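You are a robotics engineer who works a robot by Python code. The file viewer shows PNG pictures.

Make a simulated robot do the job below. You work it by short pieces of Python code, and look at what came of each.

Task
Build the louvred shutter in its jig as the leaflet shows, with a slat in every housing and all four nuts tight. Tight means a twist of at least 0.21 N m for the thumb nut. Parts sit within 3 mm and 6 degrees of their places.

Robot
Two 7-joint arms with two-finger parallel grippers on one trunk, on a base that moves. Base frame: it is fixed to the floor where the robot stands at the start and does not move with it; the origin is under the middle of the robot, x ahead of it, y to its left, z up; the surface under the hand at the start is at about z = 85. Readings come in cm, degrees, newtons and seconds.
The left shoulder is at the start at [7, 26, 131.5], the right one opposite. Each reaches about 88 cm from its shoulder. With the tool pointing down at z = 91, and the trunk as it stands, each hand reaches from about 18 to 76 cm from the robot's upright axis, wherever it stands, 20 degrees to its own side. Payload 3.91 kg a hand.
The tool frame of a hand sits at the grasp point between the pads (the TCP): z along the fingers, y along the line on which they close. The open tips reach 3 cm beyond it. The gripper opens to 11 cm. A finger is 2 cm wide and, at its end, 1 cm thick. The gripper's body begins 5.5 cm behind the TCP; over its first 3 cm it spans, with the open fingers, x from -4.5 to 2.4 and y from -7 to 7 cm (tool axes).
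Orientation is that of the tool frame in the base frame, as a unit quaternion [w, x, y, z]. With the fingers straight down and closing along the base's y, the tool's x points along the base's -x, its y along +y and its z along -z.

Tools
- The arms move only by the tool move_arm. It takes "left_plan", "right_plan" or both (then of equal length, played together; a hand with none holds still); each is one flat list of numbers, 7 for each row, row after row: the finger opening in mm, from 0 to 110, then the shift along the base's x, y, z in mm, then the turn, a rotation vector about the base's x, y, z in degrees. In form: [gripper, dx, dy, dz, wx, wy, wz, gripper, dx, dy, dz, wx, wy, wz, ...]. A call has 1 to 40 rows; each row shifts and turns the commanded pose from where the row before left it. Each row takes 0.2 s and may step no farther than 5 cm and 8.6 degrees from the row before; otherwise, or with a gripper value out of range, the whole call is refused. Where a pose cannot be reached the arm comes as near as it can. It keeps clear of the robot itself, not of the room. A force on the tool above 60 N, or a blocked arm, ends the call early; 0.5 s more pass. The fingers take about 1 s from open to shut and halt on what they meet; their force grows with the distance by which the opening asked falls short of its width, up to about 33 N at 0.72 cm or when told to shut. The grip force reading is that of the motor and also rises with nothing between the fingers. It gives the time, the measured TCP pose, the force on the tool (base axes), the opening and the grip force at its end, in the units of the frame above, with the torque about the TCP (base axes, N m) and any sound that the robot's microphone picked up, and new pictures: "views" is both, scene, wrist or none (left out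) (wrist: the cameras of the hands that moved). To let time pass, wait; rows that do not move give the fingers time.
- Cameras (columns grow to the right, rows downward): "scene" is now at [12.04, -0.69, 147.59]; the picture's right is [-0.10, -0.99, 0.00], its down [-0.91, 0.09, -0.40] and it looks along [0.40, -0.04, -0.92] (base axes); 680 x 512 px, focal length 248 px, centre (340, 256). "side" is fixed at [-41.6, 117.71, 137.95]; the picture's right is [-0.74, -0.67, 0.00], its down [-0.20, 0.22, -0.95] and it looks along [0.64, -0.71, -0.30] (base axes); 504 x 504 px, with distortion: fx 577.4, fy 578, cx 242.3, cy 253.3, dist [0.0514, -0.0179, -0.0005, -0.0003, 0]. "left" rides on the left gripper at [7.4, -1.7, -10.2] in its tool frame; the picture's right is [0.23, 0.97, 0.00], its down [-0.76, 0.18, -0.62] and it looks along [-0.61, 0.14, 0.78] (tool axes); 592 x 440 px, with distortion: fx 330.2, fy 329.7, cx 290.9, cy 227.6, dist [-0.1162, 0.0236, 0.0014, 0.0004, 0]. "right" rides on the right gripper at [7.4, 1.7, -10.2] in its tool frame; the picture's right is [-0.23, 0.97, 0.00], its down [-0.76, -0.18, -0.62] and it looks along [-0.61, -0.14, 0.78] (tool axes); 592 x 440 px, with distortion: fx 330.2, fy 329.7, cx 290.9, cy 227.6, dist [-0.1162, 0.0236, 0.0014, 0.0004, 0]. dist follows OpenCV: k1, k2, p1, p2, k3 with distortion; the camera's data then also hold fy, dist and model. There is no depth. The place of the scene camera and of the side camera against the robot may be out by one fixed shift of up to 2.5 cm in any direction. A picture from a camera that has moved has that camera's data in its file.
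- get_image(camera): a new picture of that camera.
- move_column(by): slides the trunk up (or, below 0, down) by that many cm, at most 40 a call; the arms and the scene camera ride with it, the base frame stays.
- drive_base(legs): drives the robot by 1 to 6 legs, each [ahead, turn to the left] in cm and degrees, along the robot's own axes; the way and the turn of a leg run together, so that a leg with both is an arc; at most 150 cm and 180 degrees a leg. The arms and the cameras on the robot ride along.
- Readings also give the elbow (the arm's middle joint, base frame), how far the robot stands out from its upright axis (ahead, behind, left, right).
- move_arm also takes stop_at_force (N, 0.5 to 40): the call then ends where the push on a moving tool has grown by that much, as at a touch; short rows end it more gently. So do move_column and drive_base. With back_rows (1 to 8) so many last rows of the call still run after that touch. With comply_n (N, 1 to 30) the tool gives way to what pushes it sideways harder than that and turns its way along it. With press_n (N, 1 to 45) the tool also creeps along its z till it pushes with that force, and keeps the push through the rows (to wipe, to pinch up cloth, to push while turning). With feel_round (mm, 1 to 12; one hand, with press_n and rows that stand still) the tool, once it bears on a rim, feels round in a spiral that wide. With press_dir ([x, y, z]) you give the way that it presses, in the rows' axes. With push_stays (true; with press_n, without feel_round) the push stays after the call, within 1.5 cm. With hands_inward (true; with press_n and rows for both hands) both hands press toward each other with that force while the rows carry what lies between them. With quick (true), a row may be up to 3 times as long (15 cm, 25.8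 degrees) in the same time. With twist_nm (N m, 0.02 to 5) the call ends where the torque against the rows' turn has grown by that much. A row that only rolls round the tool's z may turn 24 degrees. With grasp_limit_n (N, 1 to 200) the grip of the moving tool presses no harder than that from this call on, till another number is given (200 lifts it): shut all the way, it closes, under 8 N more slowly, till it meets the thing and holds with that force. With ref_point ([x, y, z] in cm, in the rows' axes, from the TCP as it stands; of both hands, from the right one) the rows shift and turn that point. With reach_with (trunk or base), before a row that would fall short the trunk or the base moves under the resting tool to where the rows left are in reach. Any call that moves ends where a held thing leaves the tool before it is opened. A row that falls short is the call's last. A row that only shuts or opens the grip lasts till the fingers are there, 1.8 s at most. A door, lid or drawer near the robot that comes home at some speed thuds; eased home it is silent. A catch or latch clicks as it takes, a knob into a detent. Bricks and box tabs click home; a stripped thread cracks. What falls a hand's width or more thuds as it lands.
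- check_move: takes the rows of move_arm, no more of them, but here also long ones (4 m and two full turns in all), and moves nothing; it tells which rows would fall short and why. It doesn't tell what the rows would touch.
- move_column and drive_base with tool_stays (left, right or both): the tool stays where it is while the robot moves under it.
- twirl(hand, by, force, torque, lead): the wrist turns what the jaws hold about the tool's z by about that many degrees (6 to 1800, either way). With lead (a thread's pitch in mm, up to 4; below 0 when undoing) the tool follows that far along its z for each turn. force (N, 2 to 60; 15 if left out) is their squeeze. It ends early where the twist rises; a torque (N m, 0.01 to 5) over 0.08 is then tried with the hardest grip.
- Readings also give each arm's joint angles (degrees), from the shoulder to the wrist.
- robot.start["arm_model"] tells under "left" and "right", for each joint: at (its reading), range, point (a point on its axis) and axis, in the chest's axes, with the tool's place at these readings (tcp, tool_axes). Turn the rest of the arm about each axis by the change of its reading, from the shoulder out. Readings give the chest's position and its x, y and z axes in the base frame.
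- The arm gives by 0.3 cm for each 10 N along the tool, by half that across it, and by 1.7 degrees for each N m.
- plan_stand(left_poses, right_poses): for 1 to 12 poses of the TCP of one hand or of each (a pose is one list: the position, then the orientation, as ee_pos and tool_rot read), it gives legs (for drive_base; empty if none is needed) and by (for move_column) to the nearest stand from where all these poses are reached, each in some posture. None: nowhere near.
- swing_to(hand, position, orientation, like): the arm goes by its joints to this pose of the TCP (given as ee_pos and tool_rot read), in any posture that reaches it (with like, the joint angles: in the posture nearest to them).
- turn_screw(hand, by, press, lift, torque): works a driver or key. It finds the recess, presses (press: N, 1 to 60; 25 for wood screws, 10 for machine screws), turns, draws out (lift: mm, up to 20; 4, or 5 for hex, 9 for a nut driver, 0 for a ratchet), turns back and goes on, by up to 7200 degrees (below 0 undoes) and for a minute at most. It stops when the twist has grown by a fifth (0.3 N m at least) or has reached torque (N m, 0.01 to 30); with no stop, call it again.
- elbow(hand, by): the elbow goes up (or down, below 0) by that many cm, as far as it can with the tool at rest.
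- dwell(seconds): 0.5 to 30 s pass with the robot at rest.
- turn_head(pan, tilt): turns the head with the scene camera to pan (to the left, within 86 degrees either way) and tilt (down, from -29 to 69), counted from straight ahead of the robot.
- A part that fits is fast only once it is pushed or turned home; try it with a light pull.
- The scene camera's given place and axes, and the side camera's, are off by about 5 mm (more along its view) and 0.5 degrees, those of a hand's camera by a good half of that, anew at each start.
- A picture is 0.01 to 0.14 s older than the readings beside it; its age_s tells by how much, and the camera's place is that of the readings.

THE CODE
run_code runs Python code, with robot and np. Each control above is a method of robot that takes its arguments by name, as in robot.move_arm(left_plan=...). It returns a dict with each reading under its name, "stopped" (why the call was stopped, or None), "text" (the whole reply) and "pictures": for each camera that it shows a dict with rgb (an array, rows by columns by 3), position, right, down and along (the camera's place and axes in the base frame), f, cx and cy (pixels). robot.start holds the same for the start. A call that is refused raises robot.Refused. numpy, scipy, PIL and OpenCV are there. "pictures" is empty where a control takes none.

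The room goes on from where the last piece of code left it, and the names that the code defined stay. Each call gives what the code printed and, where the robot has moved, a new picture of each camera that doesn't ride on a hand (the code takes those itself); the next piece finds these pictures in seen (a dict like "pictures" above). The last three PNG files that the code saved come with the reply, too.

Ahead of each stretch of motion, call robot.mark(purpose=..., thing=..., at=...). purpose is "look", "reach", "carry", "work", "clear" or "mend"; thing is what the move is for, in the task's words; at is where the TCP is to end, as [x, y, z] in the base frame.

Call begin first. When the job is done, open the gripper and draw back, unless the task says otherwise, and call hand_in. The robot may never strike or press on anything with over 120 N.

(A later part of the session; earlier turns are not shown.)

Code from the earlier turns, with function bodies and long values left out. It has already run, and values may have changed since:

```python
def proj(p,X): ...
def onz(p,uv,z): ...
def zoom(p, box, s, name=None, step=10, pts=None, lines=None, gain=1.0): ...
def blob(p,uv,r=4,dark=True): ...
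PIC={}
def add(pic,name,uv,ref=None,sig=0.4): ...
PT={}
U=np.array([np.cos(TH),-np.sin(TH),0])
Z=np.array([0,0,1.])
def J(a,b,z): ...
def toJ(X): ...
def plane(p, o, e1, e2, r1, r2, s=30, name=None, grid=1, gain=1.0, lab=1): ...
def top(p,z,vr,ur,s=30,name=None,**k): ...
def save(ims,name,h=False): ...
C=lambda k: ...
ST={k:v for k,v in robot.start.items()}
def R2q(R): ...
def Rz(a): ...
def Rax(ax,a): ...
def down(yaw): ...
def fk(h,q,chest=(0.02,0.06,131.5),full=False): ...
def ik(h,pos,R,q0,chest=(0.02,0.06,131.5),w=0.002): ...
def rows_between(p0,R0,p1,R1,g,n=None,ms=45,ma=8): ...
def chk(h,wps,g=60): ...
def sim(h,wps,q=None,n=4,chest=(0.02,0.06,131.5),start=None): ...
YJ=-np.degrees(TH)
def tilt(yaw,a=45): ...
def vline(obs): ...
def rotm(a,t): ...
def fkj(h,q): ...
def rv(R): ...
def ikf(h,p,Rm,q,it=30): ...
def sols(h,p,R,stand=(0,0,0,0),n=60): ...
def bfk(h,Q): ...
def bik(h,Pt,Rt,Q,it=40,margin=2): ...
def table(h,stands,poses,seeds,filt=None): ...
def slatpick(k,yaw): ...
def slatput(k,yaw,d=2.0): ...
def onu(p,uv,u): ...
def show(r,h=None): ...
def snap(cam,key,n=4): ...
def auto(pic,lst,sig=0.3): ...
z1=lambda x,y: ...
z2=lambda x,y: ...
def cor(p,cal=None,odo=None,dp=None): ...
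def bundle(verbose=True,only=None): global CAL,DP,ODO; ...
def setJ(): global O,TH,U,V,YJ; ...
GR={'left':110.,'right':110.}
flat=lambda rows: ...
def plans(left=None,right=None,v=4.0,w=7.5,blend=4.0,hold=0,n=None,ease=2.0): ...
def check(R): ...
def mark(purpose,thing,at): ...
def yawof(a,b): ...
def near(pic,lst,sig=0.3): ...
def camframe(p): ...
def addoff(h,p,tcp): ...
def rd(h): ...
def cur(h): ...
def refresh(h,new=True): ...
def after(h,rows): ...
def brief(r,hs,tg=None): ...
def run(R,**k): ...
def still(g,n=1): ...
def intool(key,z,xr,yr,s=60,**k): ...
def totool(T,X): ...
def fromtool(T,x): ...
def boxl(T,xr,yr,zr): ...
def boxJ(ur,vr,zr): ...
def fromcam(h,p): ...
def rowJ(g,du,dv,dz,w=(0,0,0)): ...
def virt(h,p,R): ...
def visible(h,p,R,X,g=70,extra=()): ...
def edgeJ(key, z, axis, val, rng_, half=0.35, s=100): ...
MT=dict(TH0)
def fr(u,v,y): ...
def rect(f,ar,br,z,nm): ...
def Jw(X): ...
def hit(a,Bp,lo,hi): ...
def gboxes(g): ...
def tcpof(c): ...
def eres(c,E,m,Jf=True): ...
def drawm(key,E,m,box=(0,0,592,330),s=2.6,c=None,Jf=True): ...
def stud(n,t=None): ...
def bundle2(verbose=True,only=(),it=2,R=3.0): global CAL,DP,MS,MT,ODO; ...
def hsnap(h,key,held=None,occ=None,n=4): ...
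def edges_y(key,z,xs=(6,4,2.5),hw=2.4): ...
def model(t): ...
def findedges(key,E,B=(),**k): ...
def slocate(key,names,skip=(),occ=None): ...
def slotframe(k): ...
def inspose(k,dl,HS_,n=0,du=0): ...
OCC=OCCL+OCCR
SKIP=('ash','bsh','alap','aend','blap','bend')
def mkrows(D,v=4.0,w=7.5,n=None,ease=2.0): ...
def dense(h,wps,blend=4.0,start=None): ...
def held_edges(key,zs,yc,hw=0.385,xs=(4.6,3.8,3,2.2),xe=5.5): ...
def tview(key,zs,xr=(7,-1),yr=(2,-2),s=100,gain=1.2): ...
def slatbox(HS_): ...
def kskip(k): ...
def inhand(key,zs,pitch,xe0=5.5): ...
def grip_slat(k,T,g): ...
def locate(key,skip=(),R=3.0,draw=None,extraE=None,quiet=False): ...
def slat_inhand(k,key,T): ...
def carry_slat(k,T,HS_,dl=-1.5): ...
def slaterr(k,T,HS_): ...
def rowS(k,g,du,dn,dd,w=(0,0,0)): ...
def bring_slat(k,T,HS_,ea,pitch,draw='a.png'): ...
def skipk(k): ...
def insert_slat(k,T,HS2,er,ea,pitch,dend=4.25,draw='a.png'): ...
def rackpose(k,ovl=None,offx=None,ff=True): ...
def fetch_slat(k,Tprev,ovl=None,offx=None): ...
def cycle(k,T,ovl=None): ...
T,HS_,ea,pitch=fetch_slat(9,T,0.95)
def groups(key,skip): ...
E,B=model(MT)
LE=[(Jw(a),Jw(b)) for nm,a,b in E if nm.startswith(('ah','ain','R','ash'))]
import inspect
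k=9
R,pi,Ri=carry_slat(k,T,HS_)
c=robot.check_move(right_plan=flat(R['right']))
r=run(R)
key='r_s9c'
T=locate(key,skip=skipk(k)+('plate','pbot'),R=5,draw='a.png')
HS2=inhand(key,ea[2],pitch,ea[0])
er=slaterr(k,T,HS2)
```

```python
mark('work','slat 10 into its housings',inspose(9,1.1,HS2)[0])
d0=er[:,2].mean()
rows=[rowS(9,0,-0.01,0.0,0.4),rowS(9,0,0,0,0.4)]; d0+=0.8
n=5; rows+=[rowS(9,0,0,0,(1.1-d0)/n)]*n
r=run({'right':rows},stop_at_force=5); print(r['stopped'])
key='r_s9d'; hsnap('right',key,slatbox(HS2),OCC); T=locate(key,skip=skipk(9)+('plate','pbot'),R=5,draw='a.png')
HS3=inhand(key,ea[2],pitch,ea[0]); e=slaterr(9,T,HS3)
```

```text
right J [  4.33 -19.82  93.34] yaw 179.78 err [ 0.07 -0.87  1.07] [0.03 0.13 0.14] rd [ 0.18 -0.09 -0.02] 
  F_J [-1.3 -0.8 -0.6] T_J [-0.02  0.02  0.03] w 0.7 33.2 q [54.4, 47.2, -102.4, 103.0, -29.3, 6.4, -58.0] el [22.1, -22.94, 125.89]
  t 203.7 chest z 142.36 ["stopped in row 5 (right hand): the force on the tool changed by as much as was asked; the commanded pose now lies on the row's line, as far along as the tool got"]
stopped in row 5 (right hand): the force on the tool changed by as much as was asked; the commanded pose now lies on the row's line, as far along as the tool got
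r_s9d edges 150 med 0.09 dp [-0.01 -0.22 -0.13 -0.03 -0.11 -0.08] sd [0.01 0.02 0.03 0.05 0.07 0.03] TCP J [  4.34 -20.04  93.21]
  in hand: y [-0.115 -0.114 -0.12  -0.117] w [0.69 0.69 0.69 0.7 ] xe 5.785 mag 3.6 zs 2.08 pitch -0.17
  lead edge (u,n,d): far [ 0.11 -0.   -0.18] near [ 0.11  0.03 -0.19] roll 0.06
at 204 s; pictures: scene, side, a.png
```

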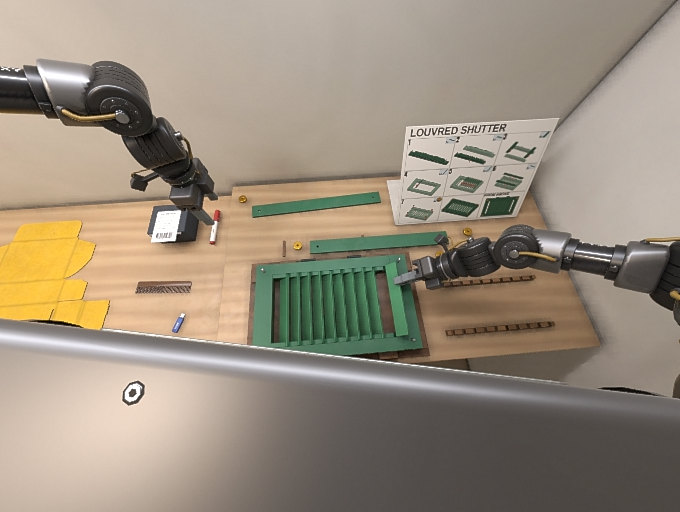

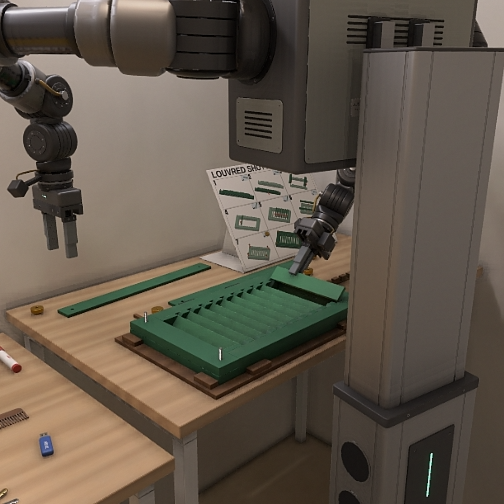

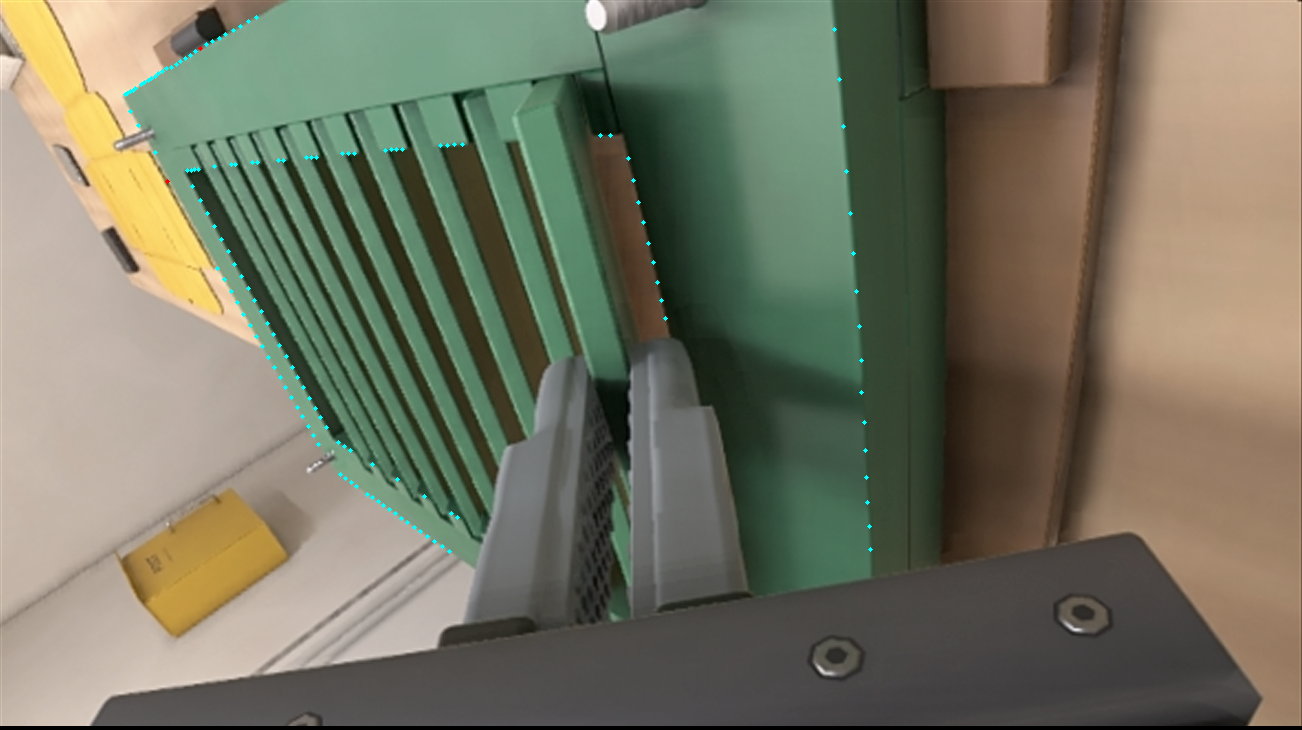

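```python
im=PIC['r_s9d']['rgb']; print(im.shape, im.dtype)
from PIL import Image
I=Image.fromarray(np.clip(im,0,255).astype('uint8')).crop((215,10,305,90)).resize((1080,960),Image.LANCZOS); I.save('a.png')
print(r['text'][:900])
```

```text
(440, 592, 3) uint8
clock: 203.7
left_ee_pos: [59.91, 58.17, 106.21]
left_tool_rot: [-0.001, 0.73, 0.684, 0.0]
left_contact_force: [0.3, 0.0, 0.2]
left_wrist_torque: [-0.02, 0.01, 0.01]
left_gripper_width: 6.56
left_finger_force: 0.1
left_joint angles: [94.5, 50.4, -118.9, 110.1, -65.1, -5.7, 68.5]
left_elbow: [52.1, 77.61, 143.4]
right_ee_pos: [37.12, 9.5, 93.32]
right_tool_rot: [-0.383, 0.923, -0.032, 0.014]
right_contact_force: [-1.3, -0.7, -0.6]
right_wrist_torque: [-0.02, 0.02, 0.03]
right_gripper_width: 0.7
right_finger_force: 33.2
right_joint angles: [54.4, 47.2, -102.4, 103.0, -29.3, 6.4, -58.0]
right_elbow: [22.1, -22.94, 125.89]
right joints allow a turn about the tool's z of: [240.0, -120.0]
trunk travel left (down, up): [-93.4, 0.6]
robot x, y, heading: [6.44, 34.49, -14.3]
stands out: [52.1, 28.4, 61.4, 59.2]
chest position: [6.52, 34.45, 142.36]
chest axes: [[0.9681, -0.2504, 0.0], [0.2504, 0.
at 204 s; pictures: a.png
```

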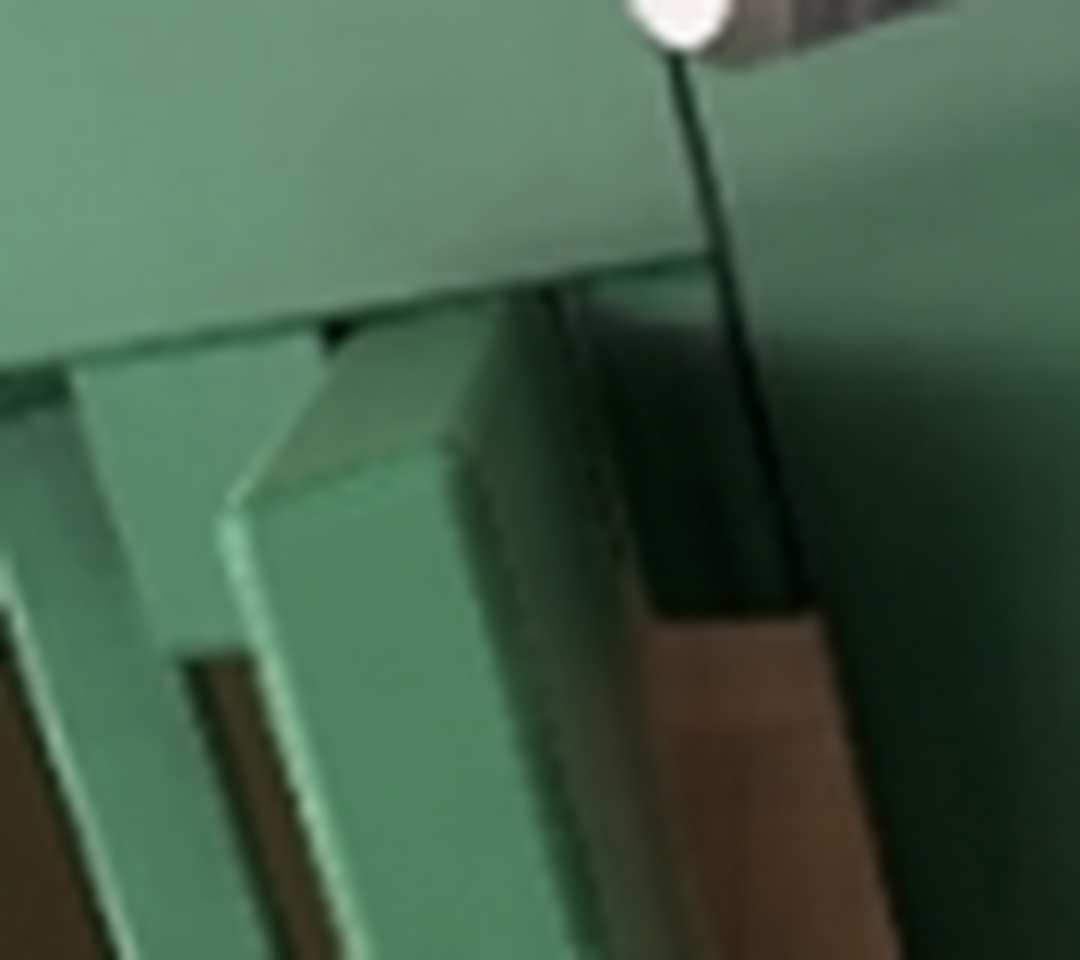

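```python
mark('work','slat 10 into its housings',inspose(9,1.1,HS3)[0])
rows=[rowS(9,0,-0.12,-0.04,0.0),rowS(9,0,0,0,0.2)]; d0=e[:,2].mean()+0.2
n=4; rows+=[rowS(9,0,0,0,(1.1-d0)/n)]*n
r=run({'right':rows},stop_at_force=6); print(r['stopped'])
key='r_s9e'; hsnap('right',key,slatbox(HS3),OCC); T=locate(key,skip=skipk(9)+('plate','pbot'),R=5,draw='a.png')
HS3=inhand(key,ea[2],pitch,ea[0]); e=slaterr(9,T,HS3)
```

```text
right J [  4.25 -19.04  92.38] yaw 179.81 err [ 0.03 -0.11 -0.03] [ 0.03 -0.25  0.03] rd [ 0.16 -0.14 -0.07] 
  F_J [ 0.5 -0.6  0.1] T_J [ 0.03 -0.05  0.02] w 0.7 33.3 q [53.2, 45.9, -102.4, 102.0, -28.5, 5.7, -58.5] el [22.22, -22.59, 124.95]
  t 205.4 chest z 142.37 []
None
r_s9e edges 158 med 0.09 dp [-0.03 -0.15 -0.07 -0.01 -0.06 -0.13] sd [0.01 0.02 0.03 0.05 0.06 0.03] TCP J [  4.23 -19.2   92.31]
  in hand: y [-0.117 -0.116 -0.122 -0.119] w [0.69 0.7  0.69 0.69] xe 5.772 mag 4.26 zs 2.08 pitch -0.17
  lead edge (u,n,d): far [-0.   -0.03  1.03] near [-0.   -0.04  1.08] roll 0.12
at 205 s; pictures: scene, side, a.png
```

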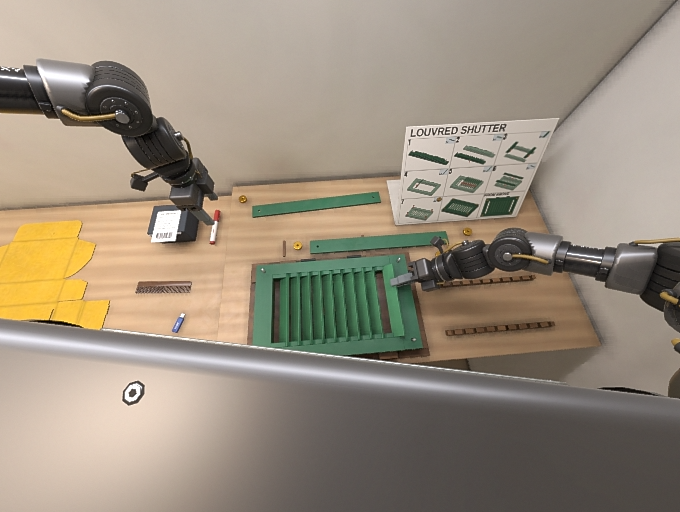

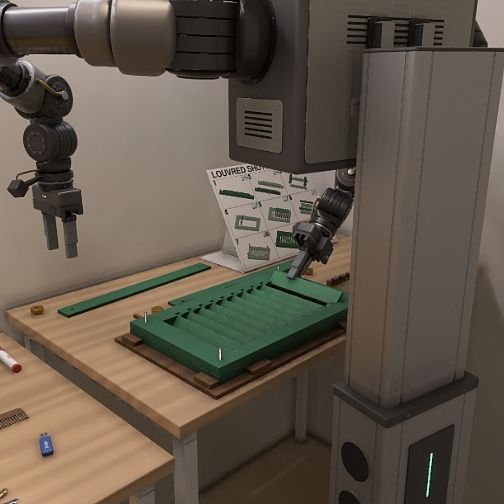

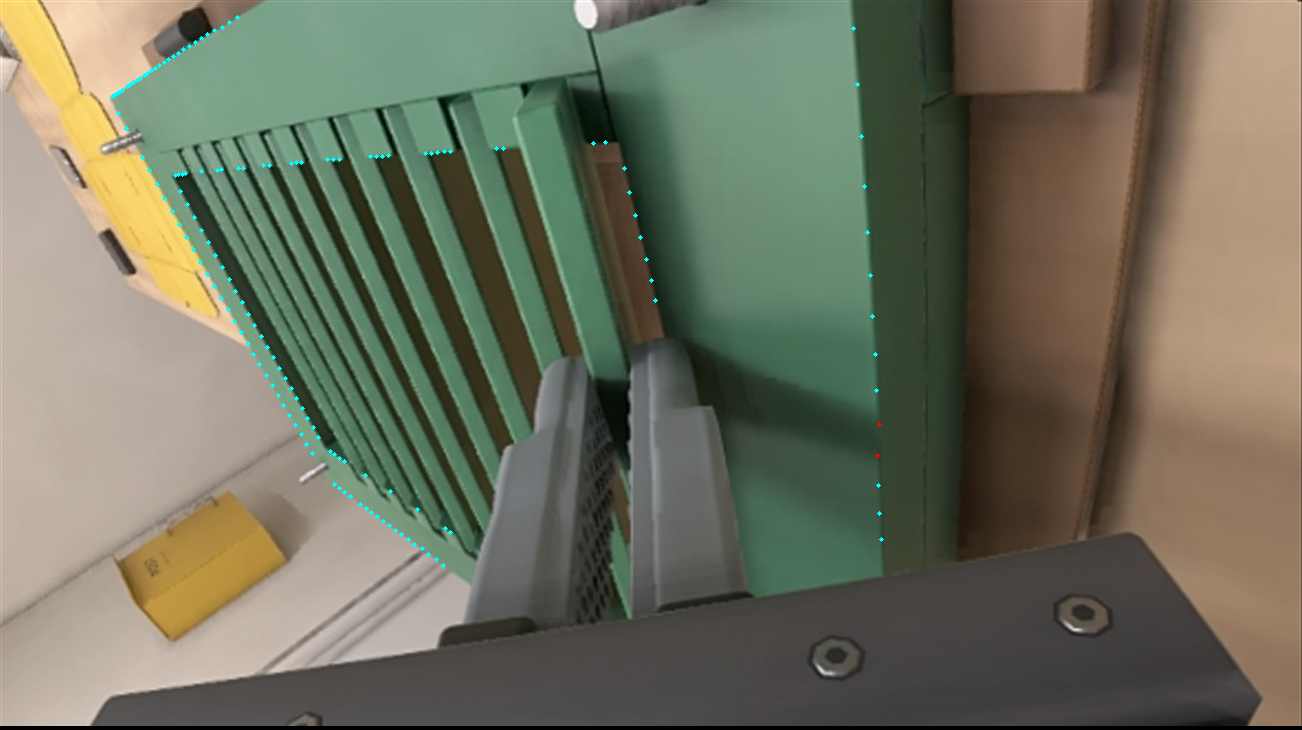

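```python
mark('clear','slat 10',T[0])
r=run({'right':[rowS(9,12,0,0.05,0)]+still(12,3)}); print(r['stopped'],[l for l in r['text'].split('\n') if 'sound' in l or 'heard' in l])
key='r_s9f'; hsnap('right',key,None,OCC); save([PIC[key]['rgb']],'a.png')
Image.fromarray(PIC[key]['rgb']).resize((1184,880),Image.LANCZOS).save('a.png')
```

```text
right J [  4.22 -18.83  92.56] yaw 179.71 err [-0.02  0.17  0.15] [ 0.17  0.13 -0.1 ] rd [ 0.25 -0.12  0.02] 
  F_J [-0.1  1.8  3.5] T_J [0.06 0.06 0.02] w 1.11 0.0 q [53.2, 45.9, -102.3, 102.1, -28.5, 5.8, -58.4] el [22.29, -22.35, 124.98]
  t 206.6 chest z 142.47 ['left_mean force: [0.17, -0.29, 0.12]', 'right_mean force: [-0.13, 1.79, 3.09]']
None []
at 207 s; pictures: scene, side, a.png
```

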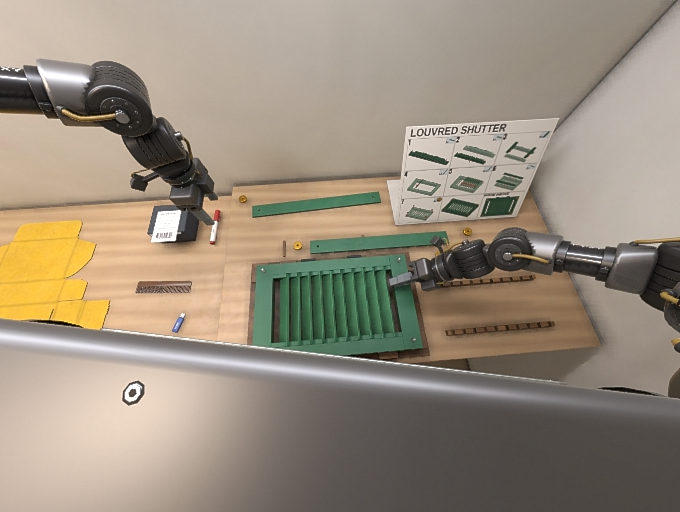

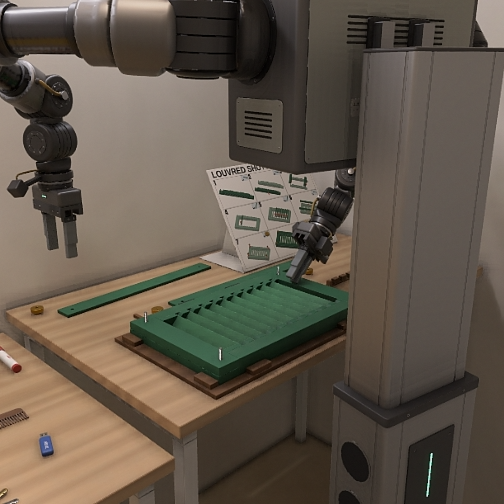

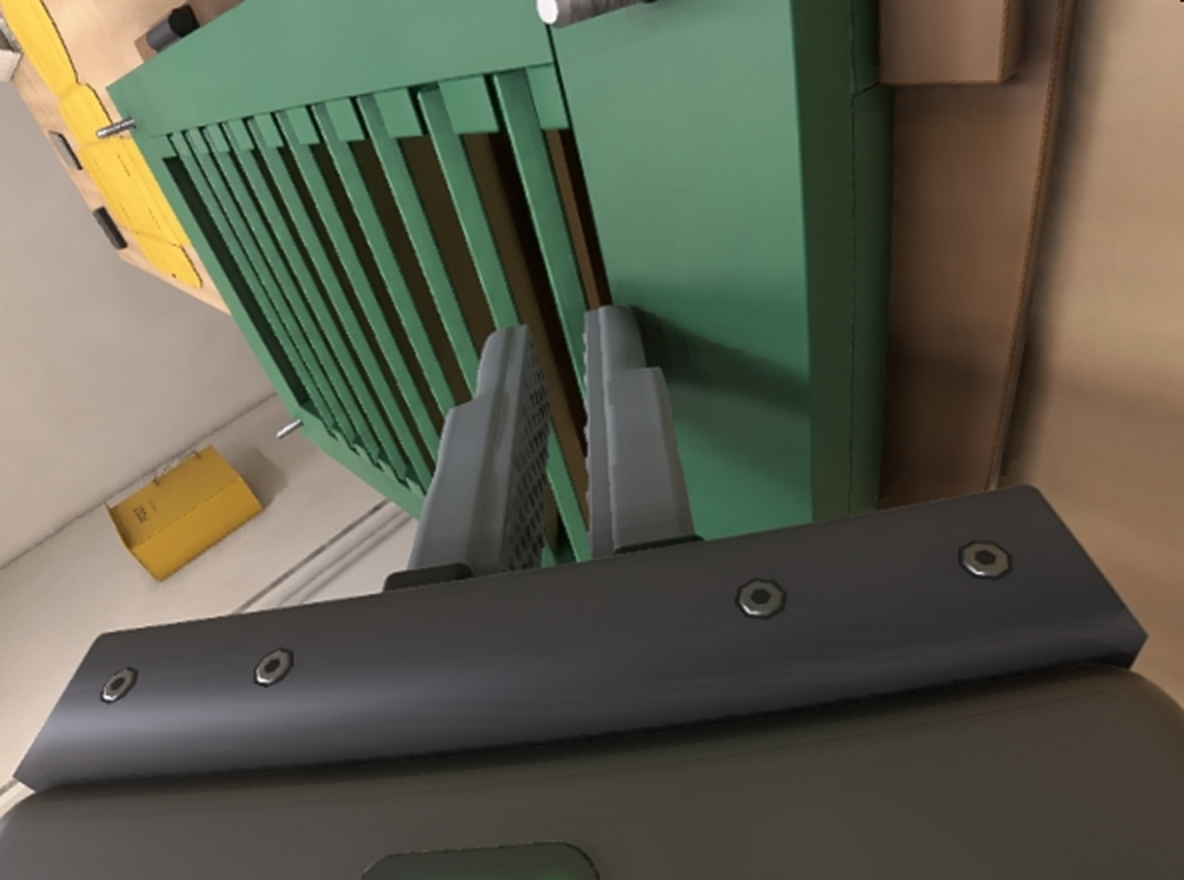

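```python
print(list(PIC.keys()))
print({k:toJ(v).round(2).tolist() for k,v in PT.items()})
```

```text
['scene0', 'side0', 'left0', 'right0', 'scene1', 'scene2', 'left2', 'right2', 'scene3', 'left3', 'right3', 'left4', 'left5', 'left6', 'scene6', 'side6', 'left7', 'side7', 'scene7', 'left8', 'side8', 'scene8', 'left9', 'side9', 'scene9', 'left10', 'side10', 'scene10', 'left11', 'left12', 'left13', 'side13', 'scene13', 'left14', 'side14', 'scene14', 'left15', 'side15', 'scene15', 'side16', 'right17', 'left17', 'scene17', 'right18', 'right19', 'scene19', 'right20', 'r_s0a', 'r_s0b', 'r_s0c', 'side_s0', 'r_s0d', 'r_s1a', 'r_s1b', 'r_s1c', 'r_s1d', 'side_s', 'r_s2a', 'r_s2b', 'r_s2c', 'r_s2d', 'r_s3a', 'r_s3b', 'r_s3c', 'r_s3d', 'r_s4a', 'r_s4b', 'r_s4c', 'r_s4d', 'r_s5a', 'r_s5b', 'r_s5c', 'r_s5d', 'r_s6a', 'r_s6b', 'r_s6c', 'r_s6d', 'r_s7a', 'r_s7b', 'r_s7c', 'r_s7d', 'r_s8a', 'r_s8b', 'r_s8c', 'r_s8d', 'r_s8e', 'r_s9a', 'r_s9b', 'r_s9c', 'r_s9d', 'r_s9e', 'r_s9f']
{'N1': [40.22, 29.42, 86.3], 'N2': [20.54, 10.45, 86.3], 'N3': [13.65, -34.76, 86.31], 'fsL': [35.25, 23.49, 85.73], 'fsR': [37.55, -16.43, 85.73], 'jNL': [-15.42, 24.92, 85.7], 'jNR': [-15.42, -25.03, 85.65], 'nsL': [19.53, 4.0, 86.5], 'nsR': [19.52, -35.99, 86.5], 'rLf': [27.11, 29.95, 88.28], 'rLn': [4.62, 29.94, 88.28], 'rRL': [14.72, -43.85, 88.29], 'rRR': [14.03, -66.34, 88.29], 's1L': [11.22, 19.99, 91.32], 's1R': [11.21, -20.01, 91.32], 's2L': [26.51, 22.39, 90.28], 's2R': [26.32, -17.61, 90.28], 'sl0f': [7.0, -32.5, 88.91], 'sl0n': [-13.19, -32.43, 88.93], 'sl9f': [7.06, -60.56, 88.71], 'sl9n': [-13.09, -60.32, 88.87], 'N4': [21.19, -45.87, 86.3], 's3L': [-11.19, 20.04, 91.32]}
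at 207 s; pictures: none, as the robot has not moved
```

```python
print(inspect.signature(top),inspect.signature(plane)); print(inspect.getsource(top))
snap('scene','scene30',8); slocate('scene30',['nsL','fsL','fsR'] if False else [],skip=SKIP+kskip(9)+('plate','pbot'),occ=OCC)
refresh('left',False); hsnap('left','left30',None,OCC); TL=locate('left30',skip=skipk(9),R=3)
save([top(C('scene30'),86.5,(35,-55),(45,5),12)],'a.png')
save([zoom(C('left30'),(0,0,592,440),2,None,0,pts=[PT[k] for k in('nsL','fsL','fsR','N1','N2','s1L')])],'b.png')
```

```text
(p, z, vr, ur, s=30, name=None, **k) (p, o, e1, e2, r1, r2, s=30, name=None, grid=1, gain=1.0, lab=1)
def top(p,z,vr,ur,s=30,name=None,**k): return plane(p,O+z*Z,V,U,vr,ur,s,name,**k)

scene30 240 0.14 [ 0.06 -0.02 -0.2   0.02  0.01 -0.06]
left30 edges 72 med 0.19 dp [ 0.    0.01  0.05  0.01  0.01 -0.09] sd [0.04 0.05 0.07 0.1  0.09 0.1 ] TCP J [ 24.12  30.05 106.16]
at 207 s; pictures: a.png, b.png
```

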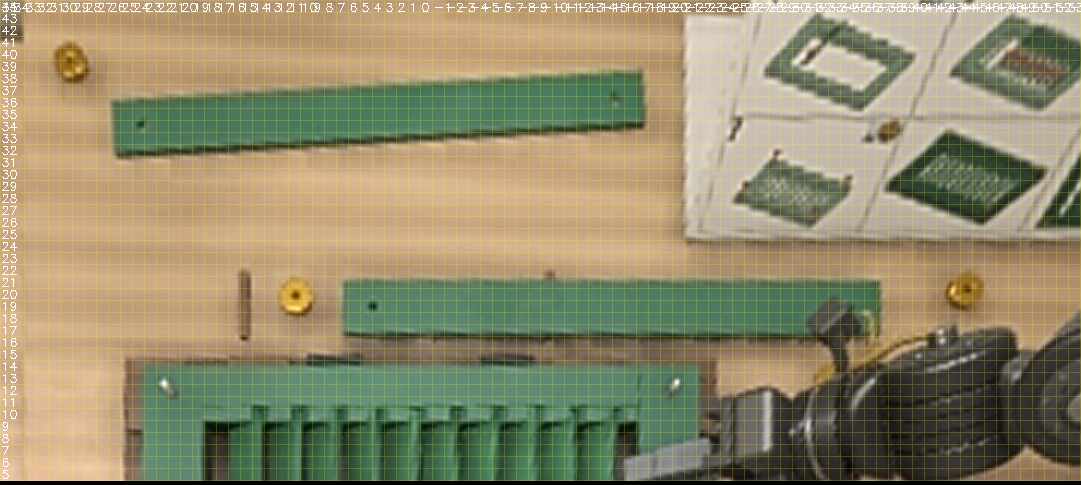

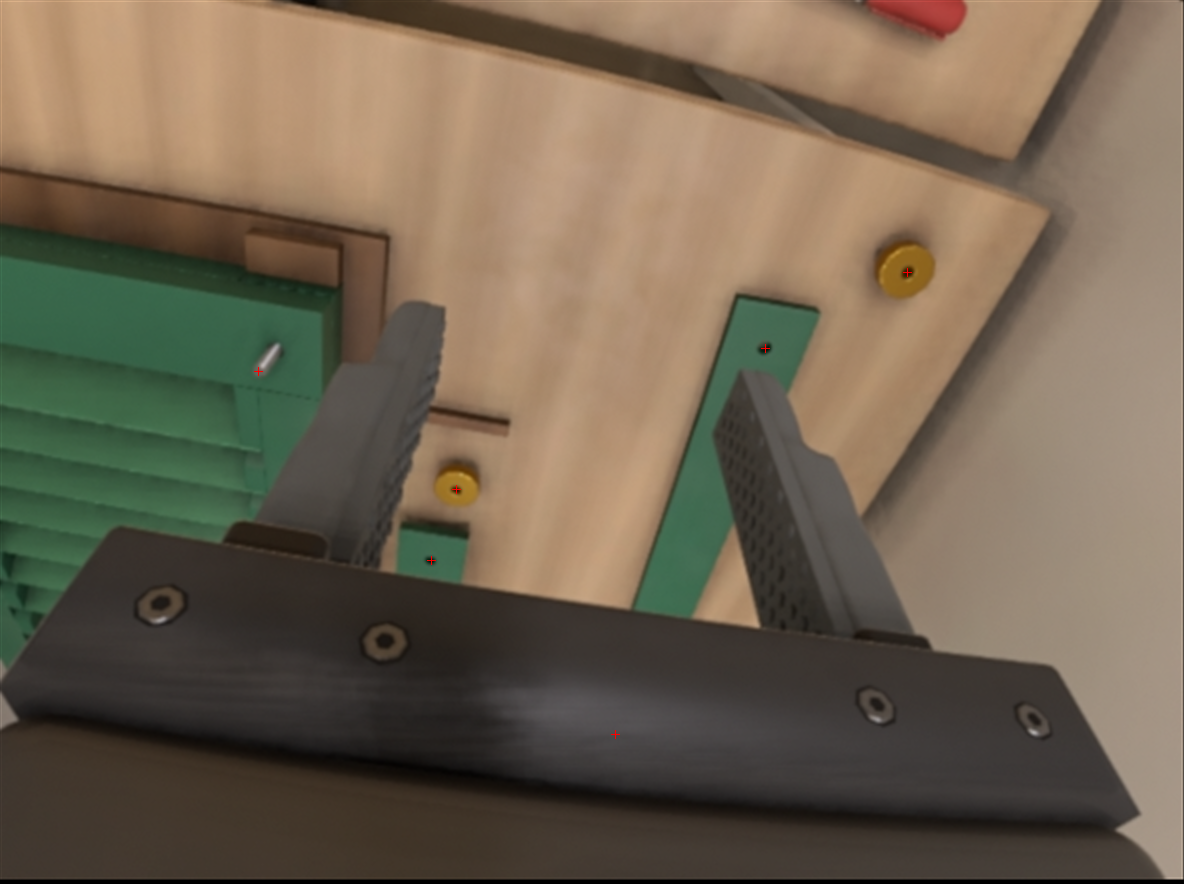

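```python
refresh('right',False); p0,R0=cur('right'); c,eu,d,nn=slotframe(9); GR['right']=12
Rg=down(YJ+90); sm=(PT['nsL']+PT['nsR'])/2; print(toJ(sm))
gp=J(toJ(sm)[0],toJ(sm)[1],90.4)
W=[(p0+[0,0,1.6]-0.8*d,R0,12,1.6),(J(8,-19.5,99),Rax(Z,-35)*Rax(U,-20)*R0,30),(gp+[0,0,6.0],Rg,55),(gp,Rg,55,1.8)]
print(np.degrees((W[1][1]*R0.inv()).magnitude()),np.degrees((Rg*W[1][1].inv()).magnitude()), W[1][1].apply([0,0,1]))
R=plans(right=W,v=4,blend=[1,5,3]); c_=check(R)
# clearance of tips to far-right stud
D=dense('right',W,[1,5,3]); mn=99
for p,Rr,g,_ in D:
    for s in(1,-1):
        for y in(g/20,g/20+1):
            X=toJ(p+Rr.apply([0,s*y,3])); 
            dd=np.hypot(np.hypot(X[0]-11.23,X[1]+20),max(0,X[2]-91.35)); mn=min(mn,dd)
print('min tip-stud',mn)
```

```text
[ 19.52551595 -15.9933197   86.49796525]
40.15542968637124 59.91752046650894 [ 0.26992295  0.33104713 -0.90418438]
20 rows: every row is in reach
min tip-stud 3.0428913478549062
at 207 s; pictures: scene, side
```

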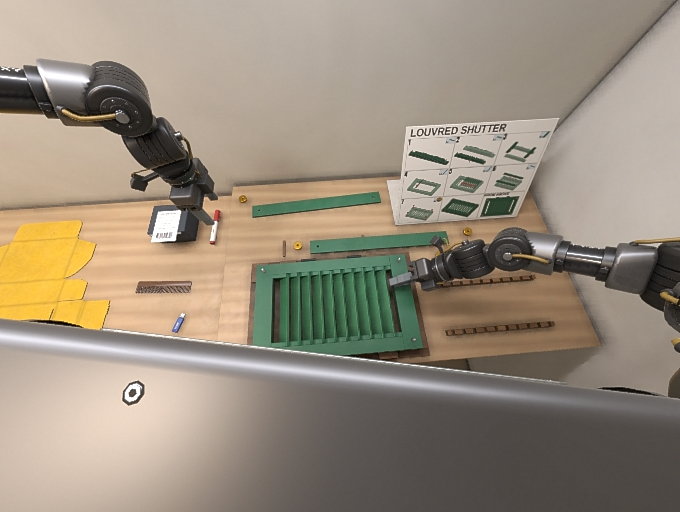

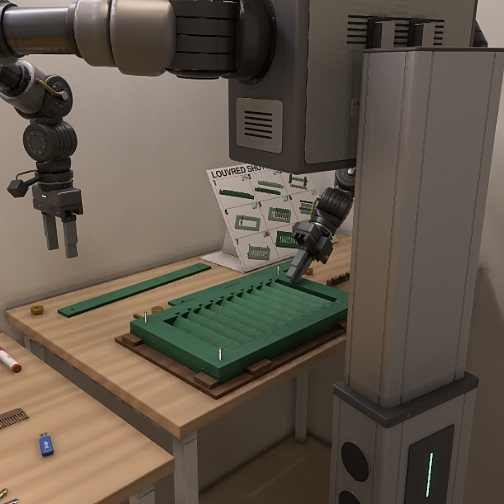

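```python
mark('reach','first cover strip',gp-[0,0,1.55])
r=run(R); assert r['stopped'] is None
hsnap('right','r31',None,OCC)
T=locate('r31',skip=skipk(9)+('plate','pbot'),R=5,draw='a.png')
save([zoom(C('r31'),(0,0,592,440),2,None,0,pts=[PT[k] for k in('nsL','nsR','s1R','N3')]+[stud('s1R')])],'b.png')
```

```text
right J [ 19.53 -15.88  90.26] yaw 90.25 err [-0.    0.12 -0.14] [0.1  0.23 0.25] rd [ 0.01 -0.2   0.08] 
  F_J [ 0.5 -0.7  0. ] T_J [ 0.05 -0.04  0.04] w 5.48 0.0 q [65.7, 9.9, -101.4, 71.2, -67.4, -17.4, 49.2] el [39.0, -4.35, 125.97]
  t 211.1 chest z 142.24 []
r31 edges 38 med 0.17 dp [-0.13  0.04 -0.1  -0.03 -0.04 -0.12] sd [0.02 0.04 0.04 0.11 0.11 0.11] TCP J [ 19.39 -15.85  90.16]
at 211 s; pictures: scene, side, a.png, b.png
```

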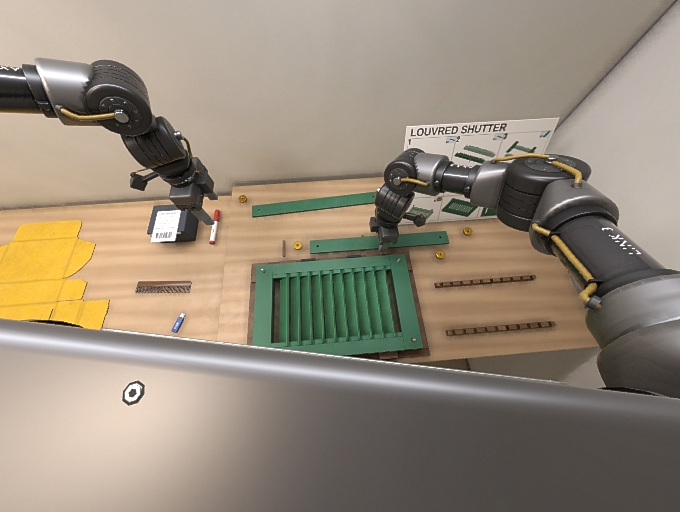

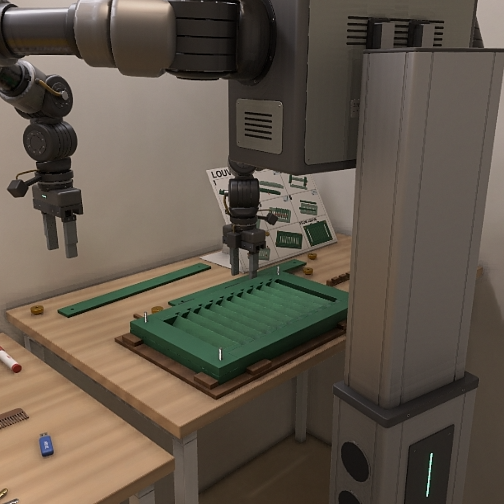

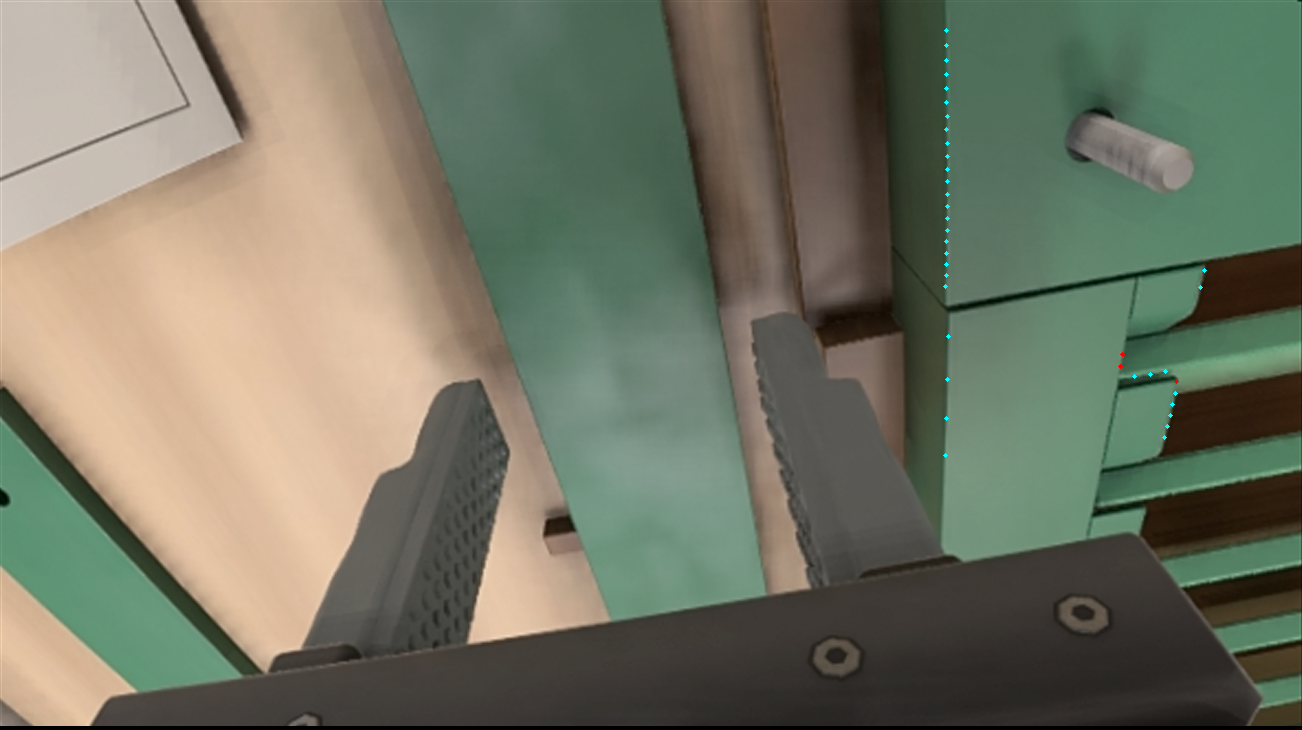

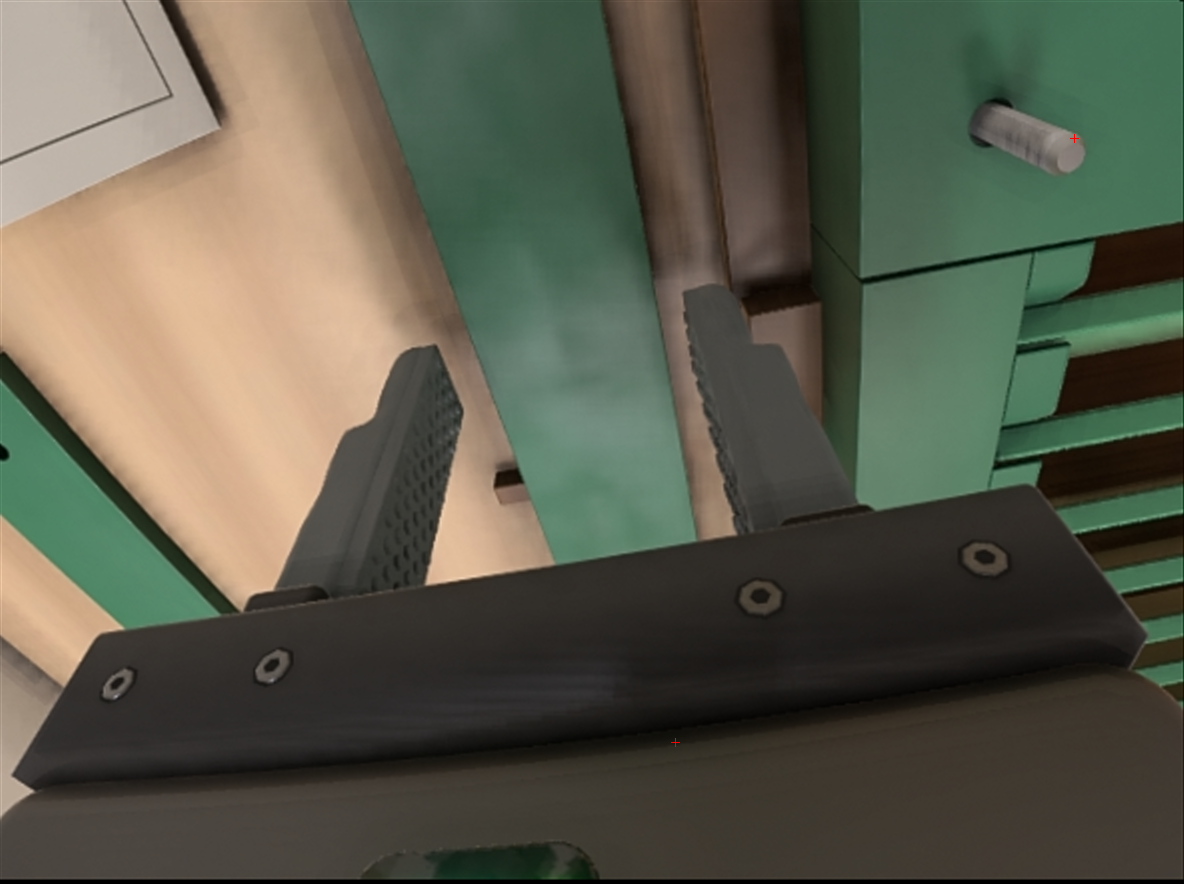

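```python
save([zoom(PIC['r31'],(480,40,560,100),12,None,10)],'a.png')
PT['s1R']=stud('s1R'); add('r31','s1R',(535.3,77.8),None,0.3)
HH=tuple(f'{s}h{w}{i}' for s in'ab' for w in('up','lo','b') for i in range(10))
T=locate('r31',skip=SKIP+kskip(9)+HH+('plate','pbot'),R=5,draw='b.png')
print(proj(C('r31'),stud('s1R')))
for v0 in(-21,-18,-15,-12): print(v0,edgeJ('r31',86.5,'u',17.28,(v0-.7,v0+.7)),edgeJ('r31',86.5,'u',21.78,(v0-.7,v0+.7)))
print('shoulder',edgeJ('r31',89.23,'v',-17.47,(11,13)))
print(edges_y('r31',T[0][2]-86.5,xs=(5,2.5,0,-3),hw=2.25).round(3))
snap('scene','scene31',8); slocate('scene31',[],skip=SKIP+kskip(9)+('plate','pbot'),occ=OCC)
for n in('nsL','nsR','fsL','fsR','N1','N2','N3','N4'):
    uv=blob(PIC['scene31'],proj(C('scene31'),PT[n]),2,True); print(n,toJ(onz(C('scene31'),uv,PT[n][2])).round(2),toJ(PT[n]).round(2))
```

```text
r31 edges 38 med 0.11 dp [-0.14 -0.17 -0.09 -0.01 -0.07 -0.25] sd [0.01 0.03 0.03 0.11 0.12 0.12] TCP J [ 19.4  -16.06  90.17]
[535.46986941  76.04225462]
-21 17.19 21.646
-18 17.201 21.683
-15 17.221 21.705
-12 17.272 21.692
shoulder -17.505
[[ 2.182  2.188  2.159  2.112]
 [-2.272 -2.302 -2.312 -2.283]]
scene31 245 0.14 [ 0.06 -0.01 -0.19  0.04  0.   -0.05]
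nsL [19.56  3.97 86.5 ] [19.53  4.   86.5 ]
nsR [ 19.5  -35.86  86.5 ] [ 19.52 -35.99  86.5 ]
fsL [35.31 23.6  85.73] [35.25 23.49 85.73]
fsR [ 37.66 -16.39  85.73] [ 37.55 -16.43  85.73]
N1 [40.17 29.4  86.3 ] [40.22 29.42 86.3 ]
N2 [20.52 10.42 86.3 ] [20.54 10.45 86.3 ]
N3 [ 13.6  -34.66  86.31] [ 13.65 -34.76  86.31]
N4 [ 21.08 -45.66  86.3 ] [ 21.19 -45.87  86.3 ]
at 211 s; pictures: a.png, b.png
```

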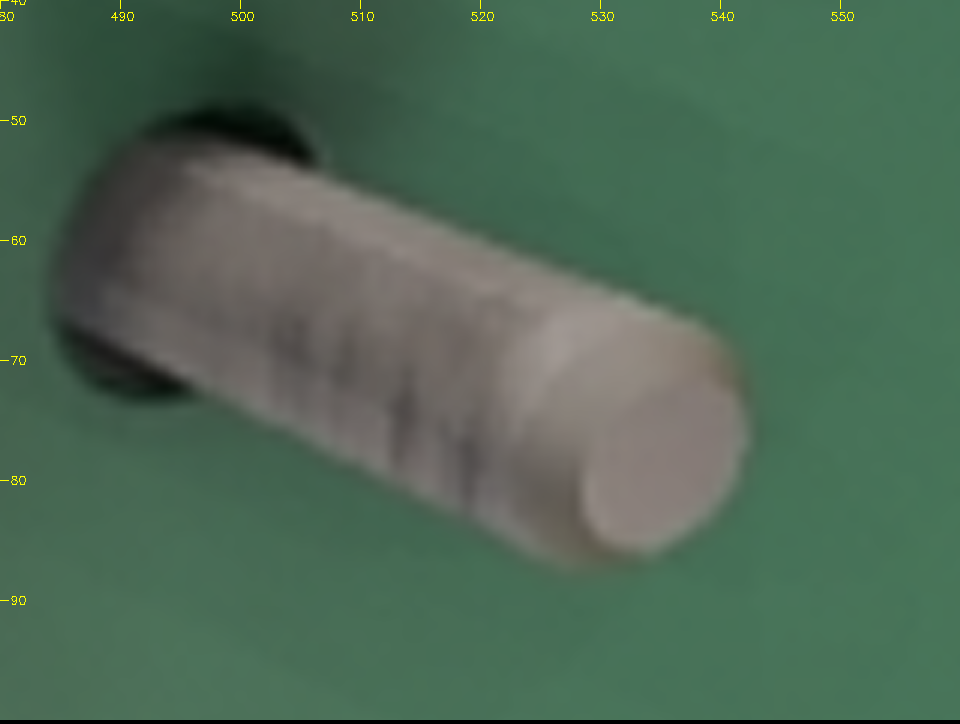

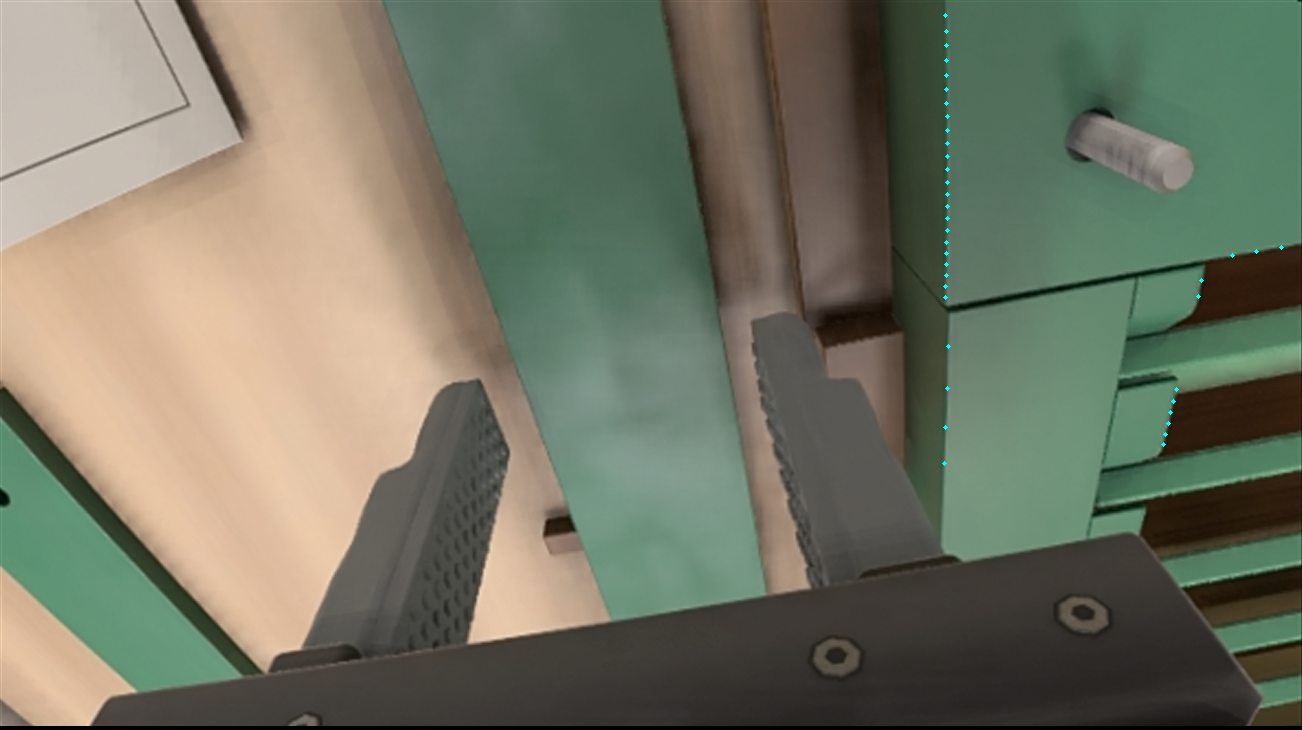

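```python
mark('reach','first cover strip',J(19.45,-16.0,88.83))
rows=[rowJ(54,0.02,0.03,-0.5),rowJ(54,0,0,-0.55),rowJ(52,0,0,-0.3)]+still(0,1)
r=run({'right':rows})
hsnap('right','r32',[((-23,-2.5,2.2),(23,2.4,3.1))],OCC)
uv=proj(C('r32'),stud('s1R')); print(uv)
save([zoom(PIC['r32'],(0,0,592,440),2,None,20)],'a.png')
```

```text
right J [ 19.59 -15.88  89.03] yaw 90.11 err [ 0.04 -0.03  0.12] [ 0.04  0.21 -0.14] rd [ 0.09 -0.19 -0.1 ] 
  F_J [-0.5 -0.2  0.7] T_J [ 0.   -0.02 -0.02] w 4.39 32.4 q [64.5, 9.0, -102.0, 68.3, -65.8, -17.2, 47.1] el [39.06, -3.62, 125.51]
  t 213.0 chest z 142.24 []
[570.4772159  79.8506034]
at 213 s; pictures: scene, side, a.png
```

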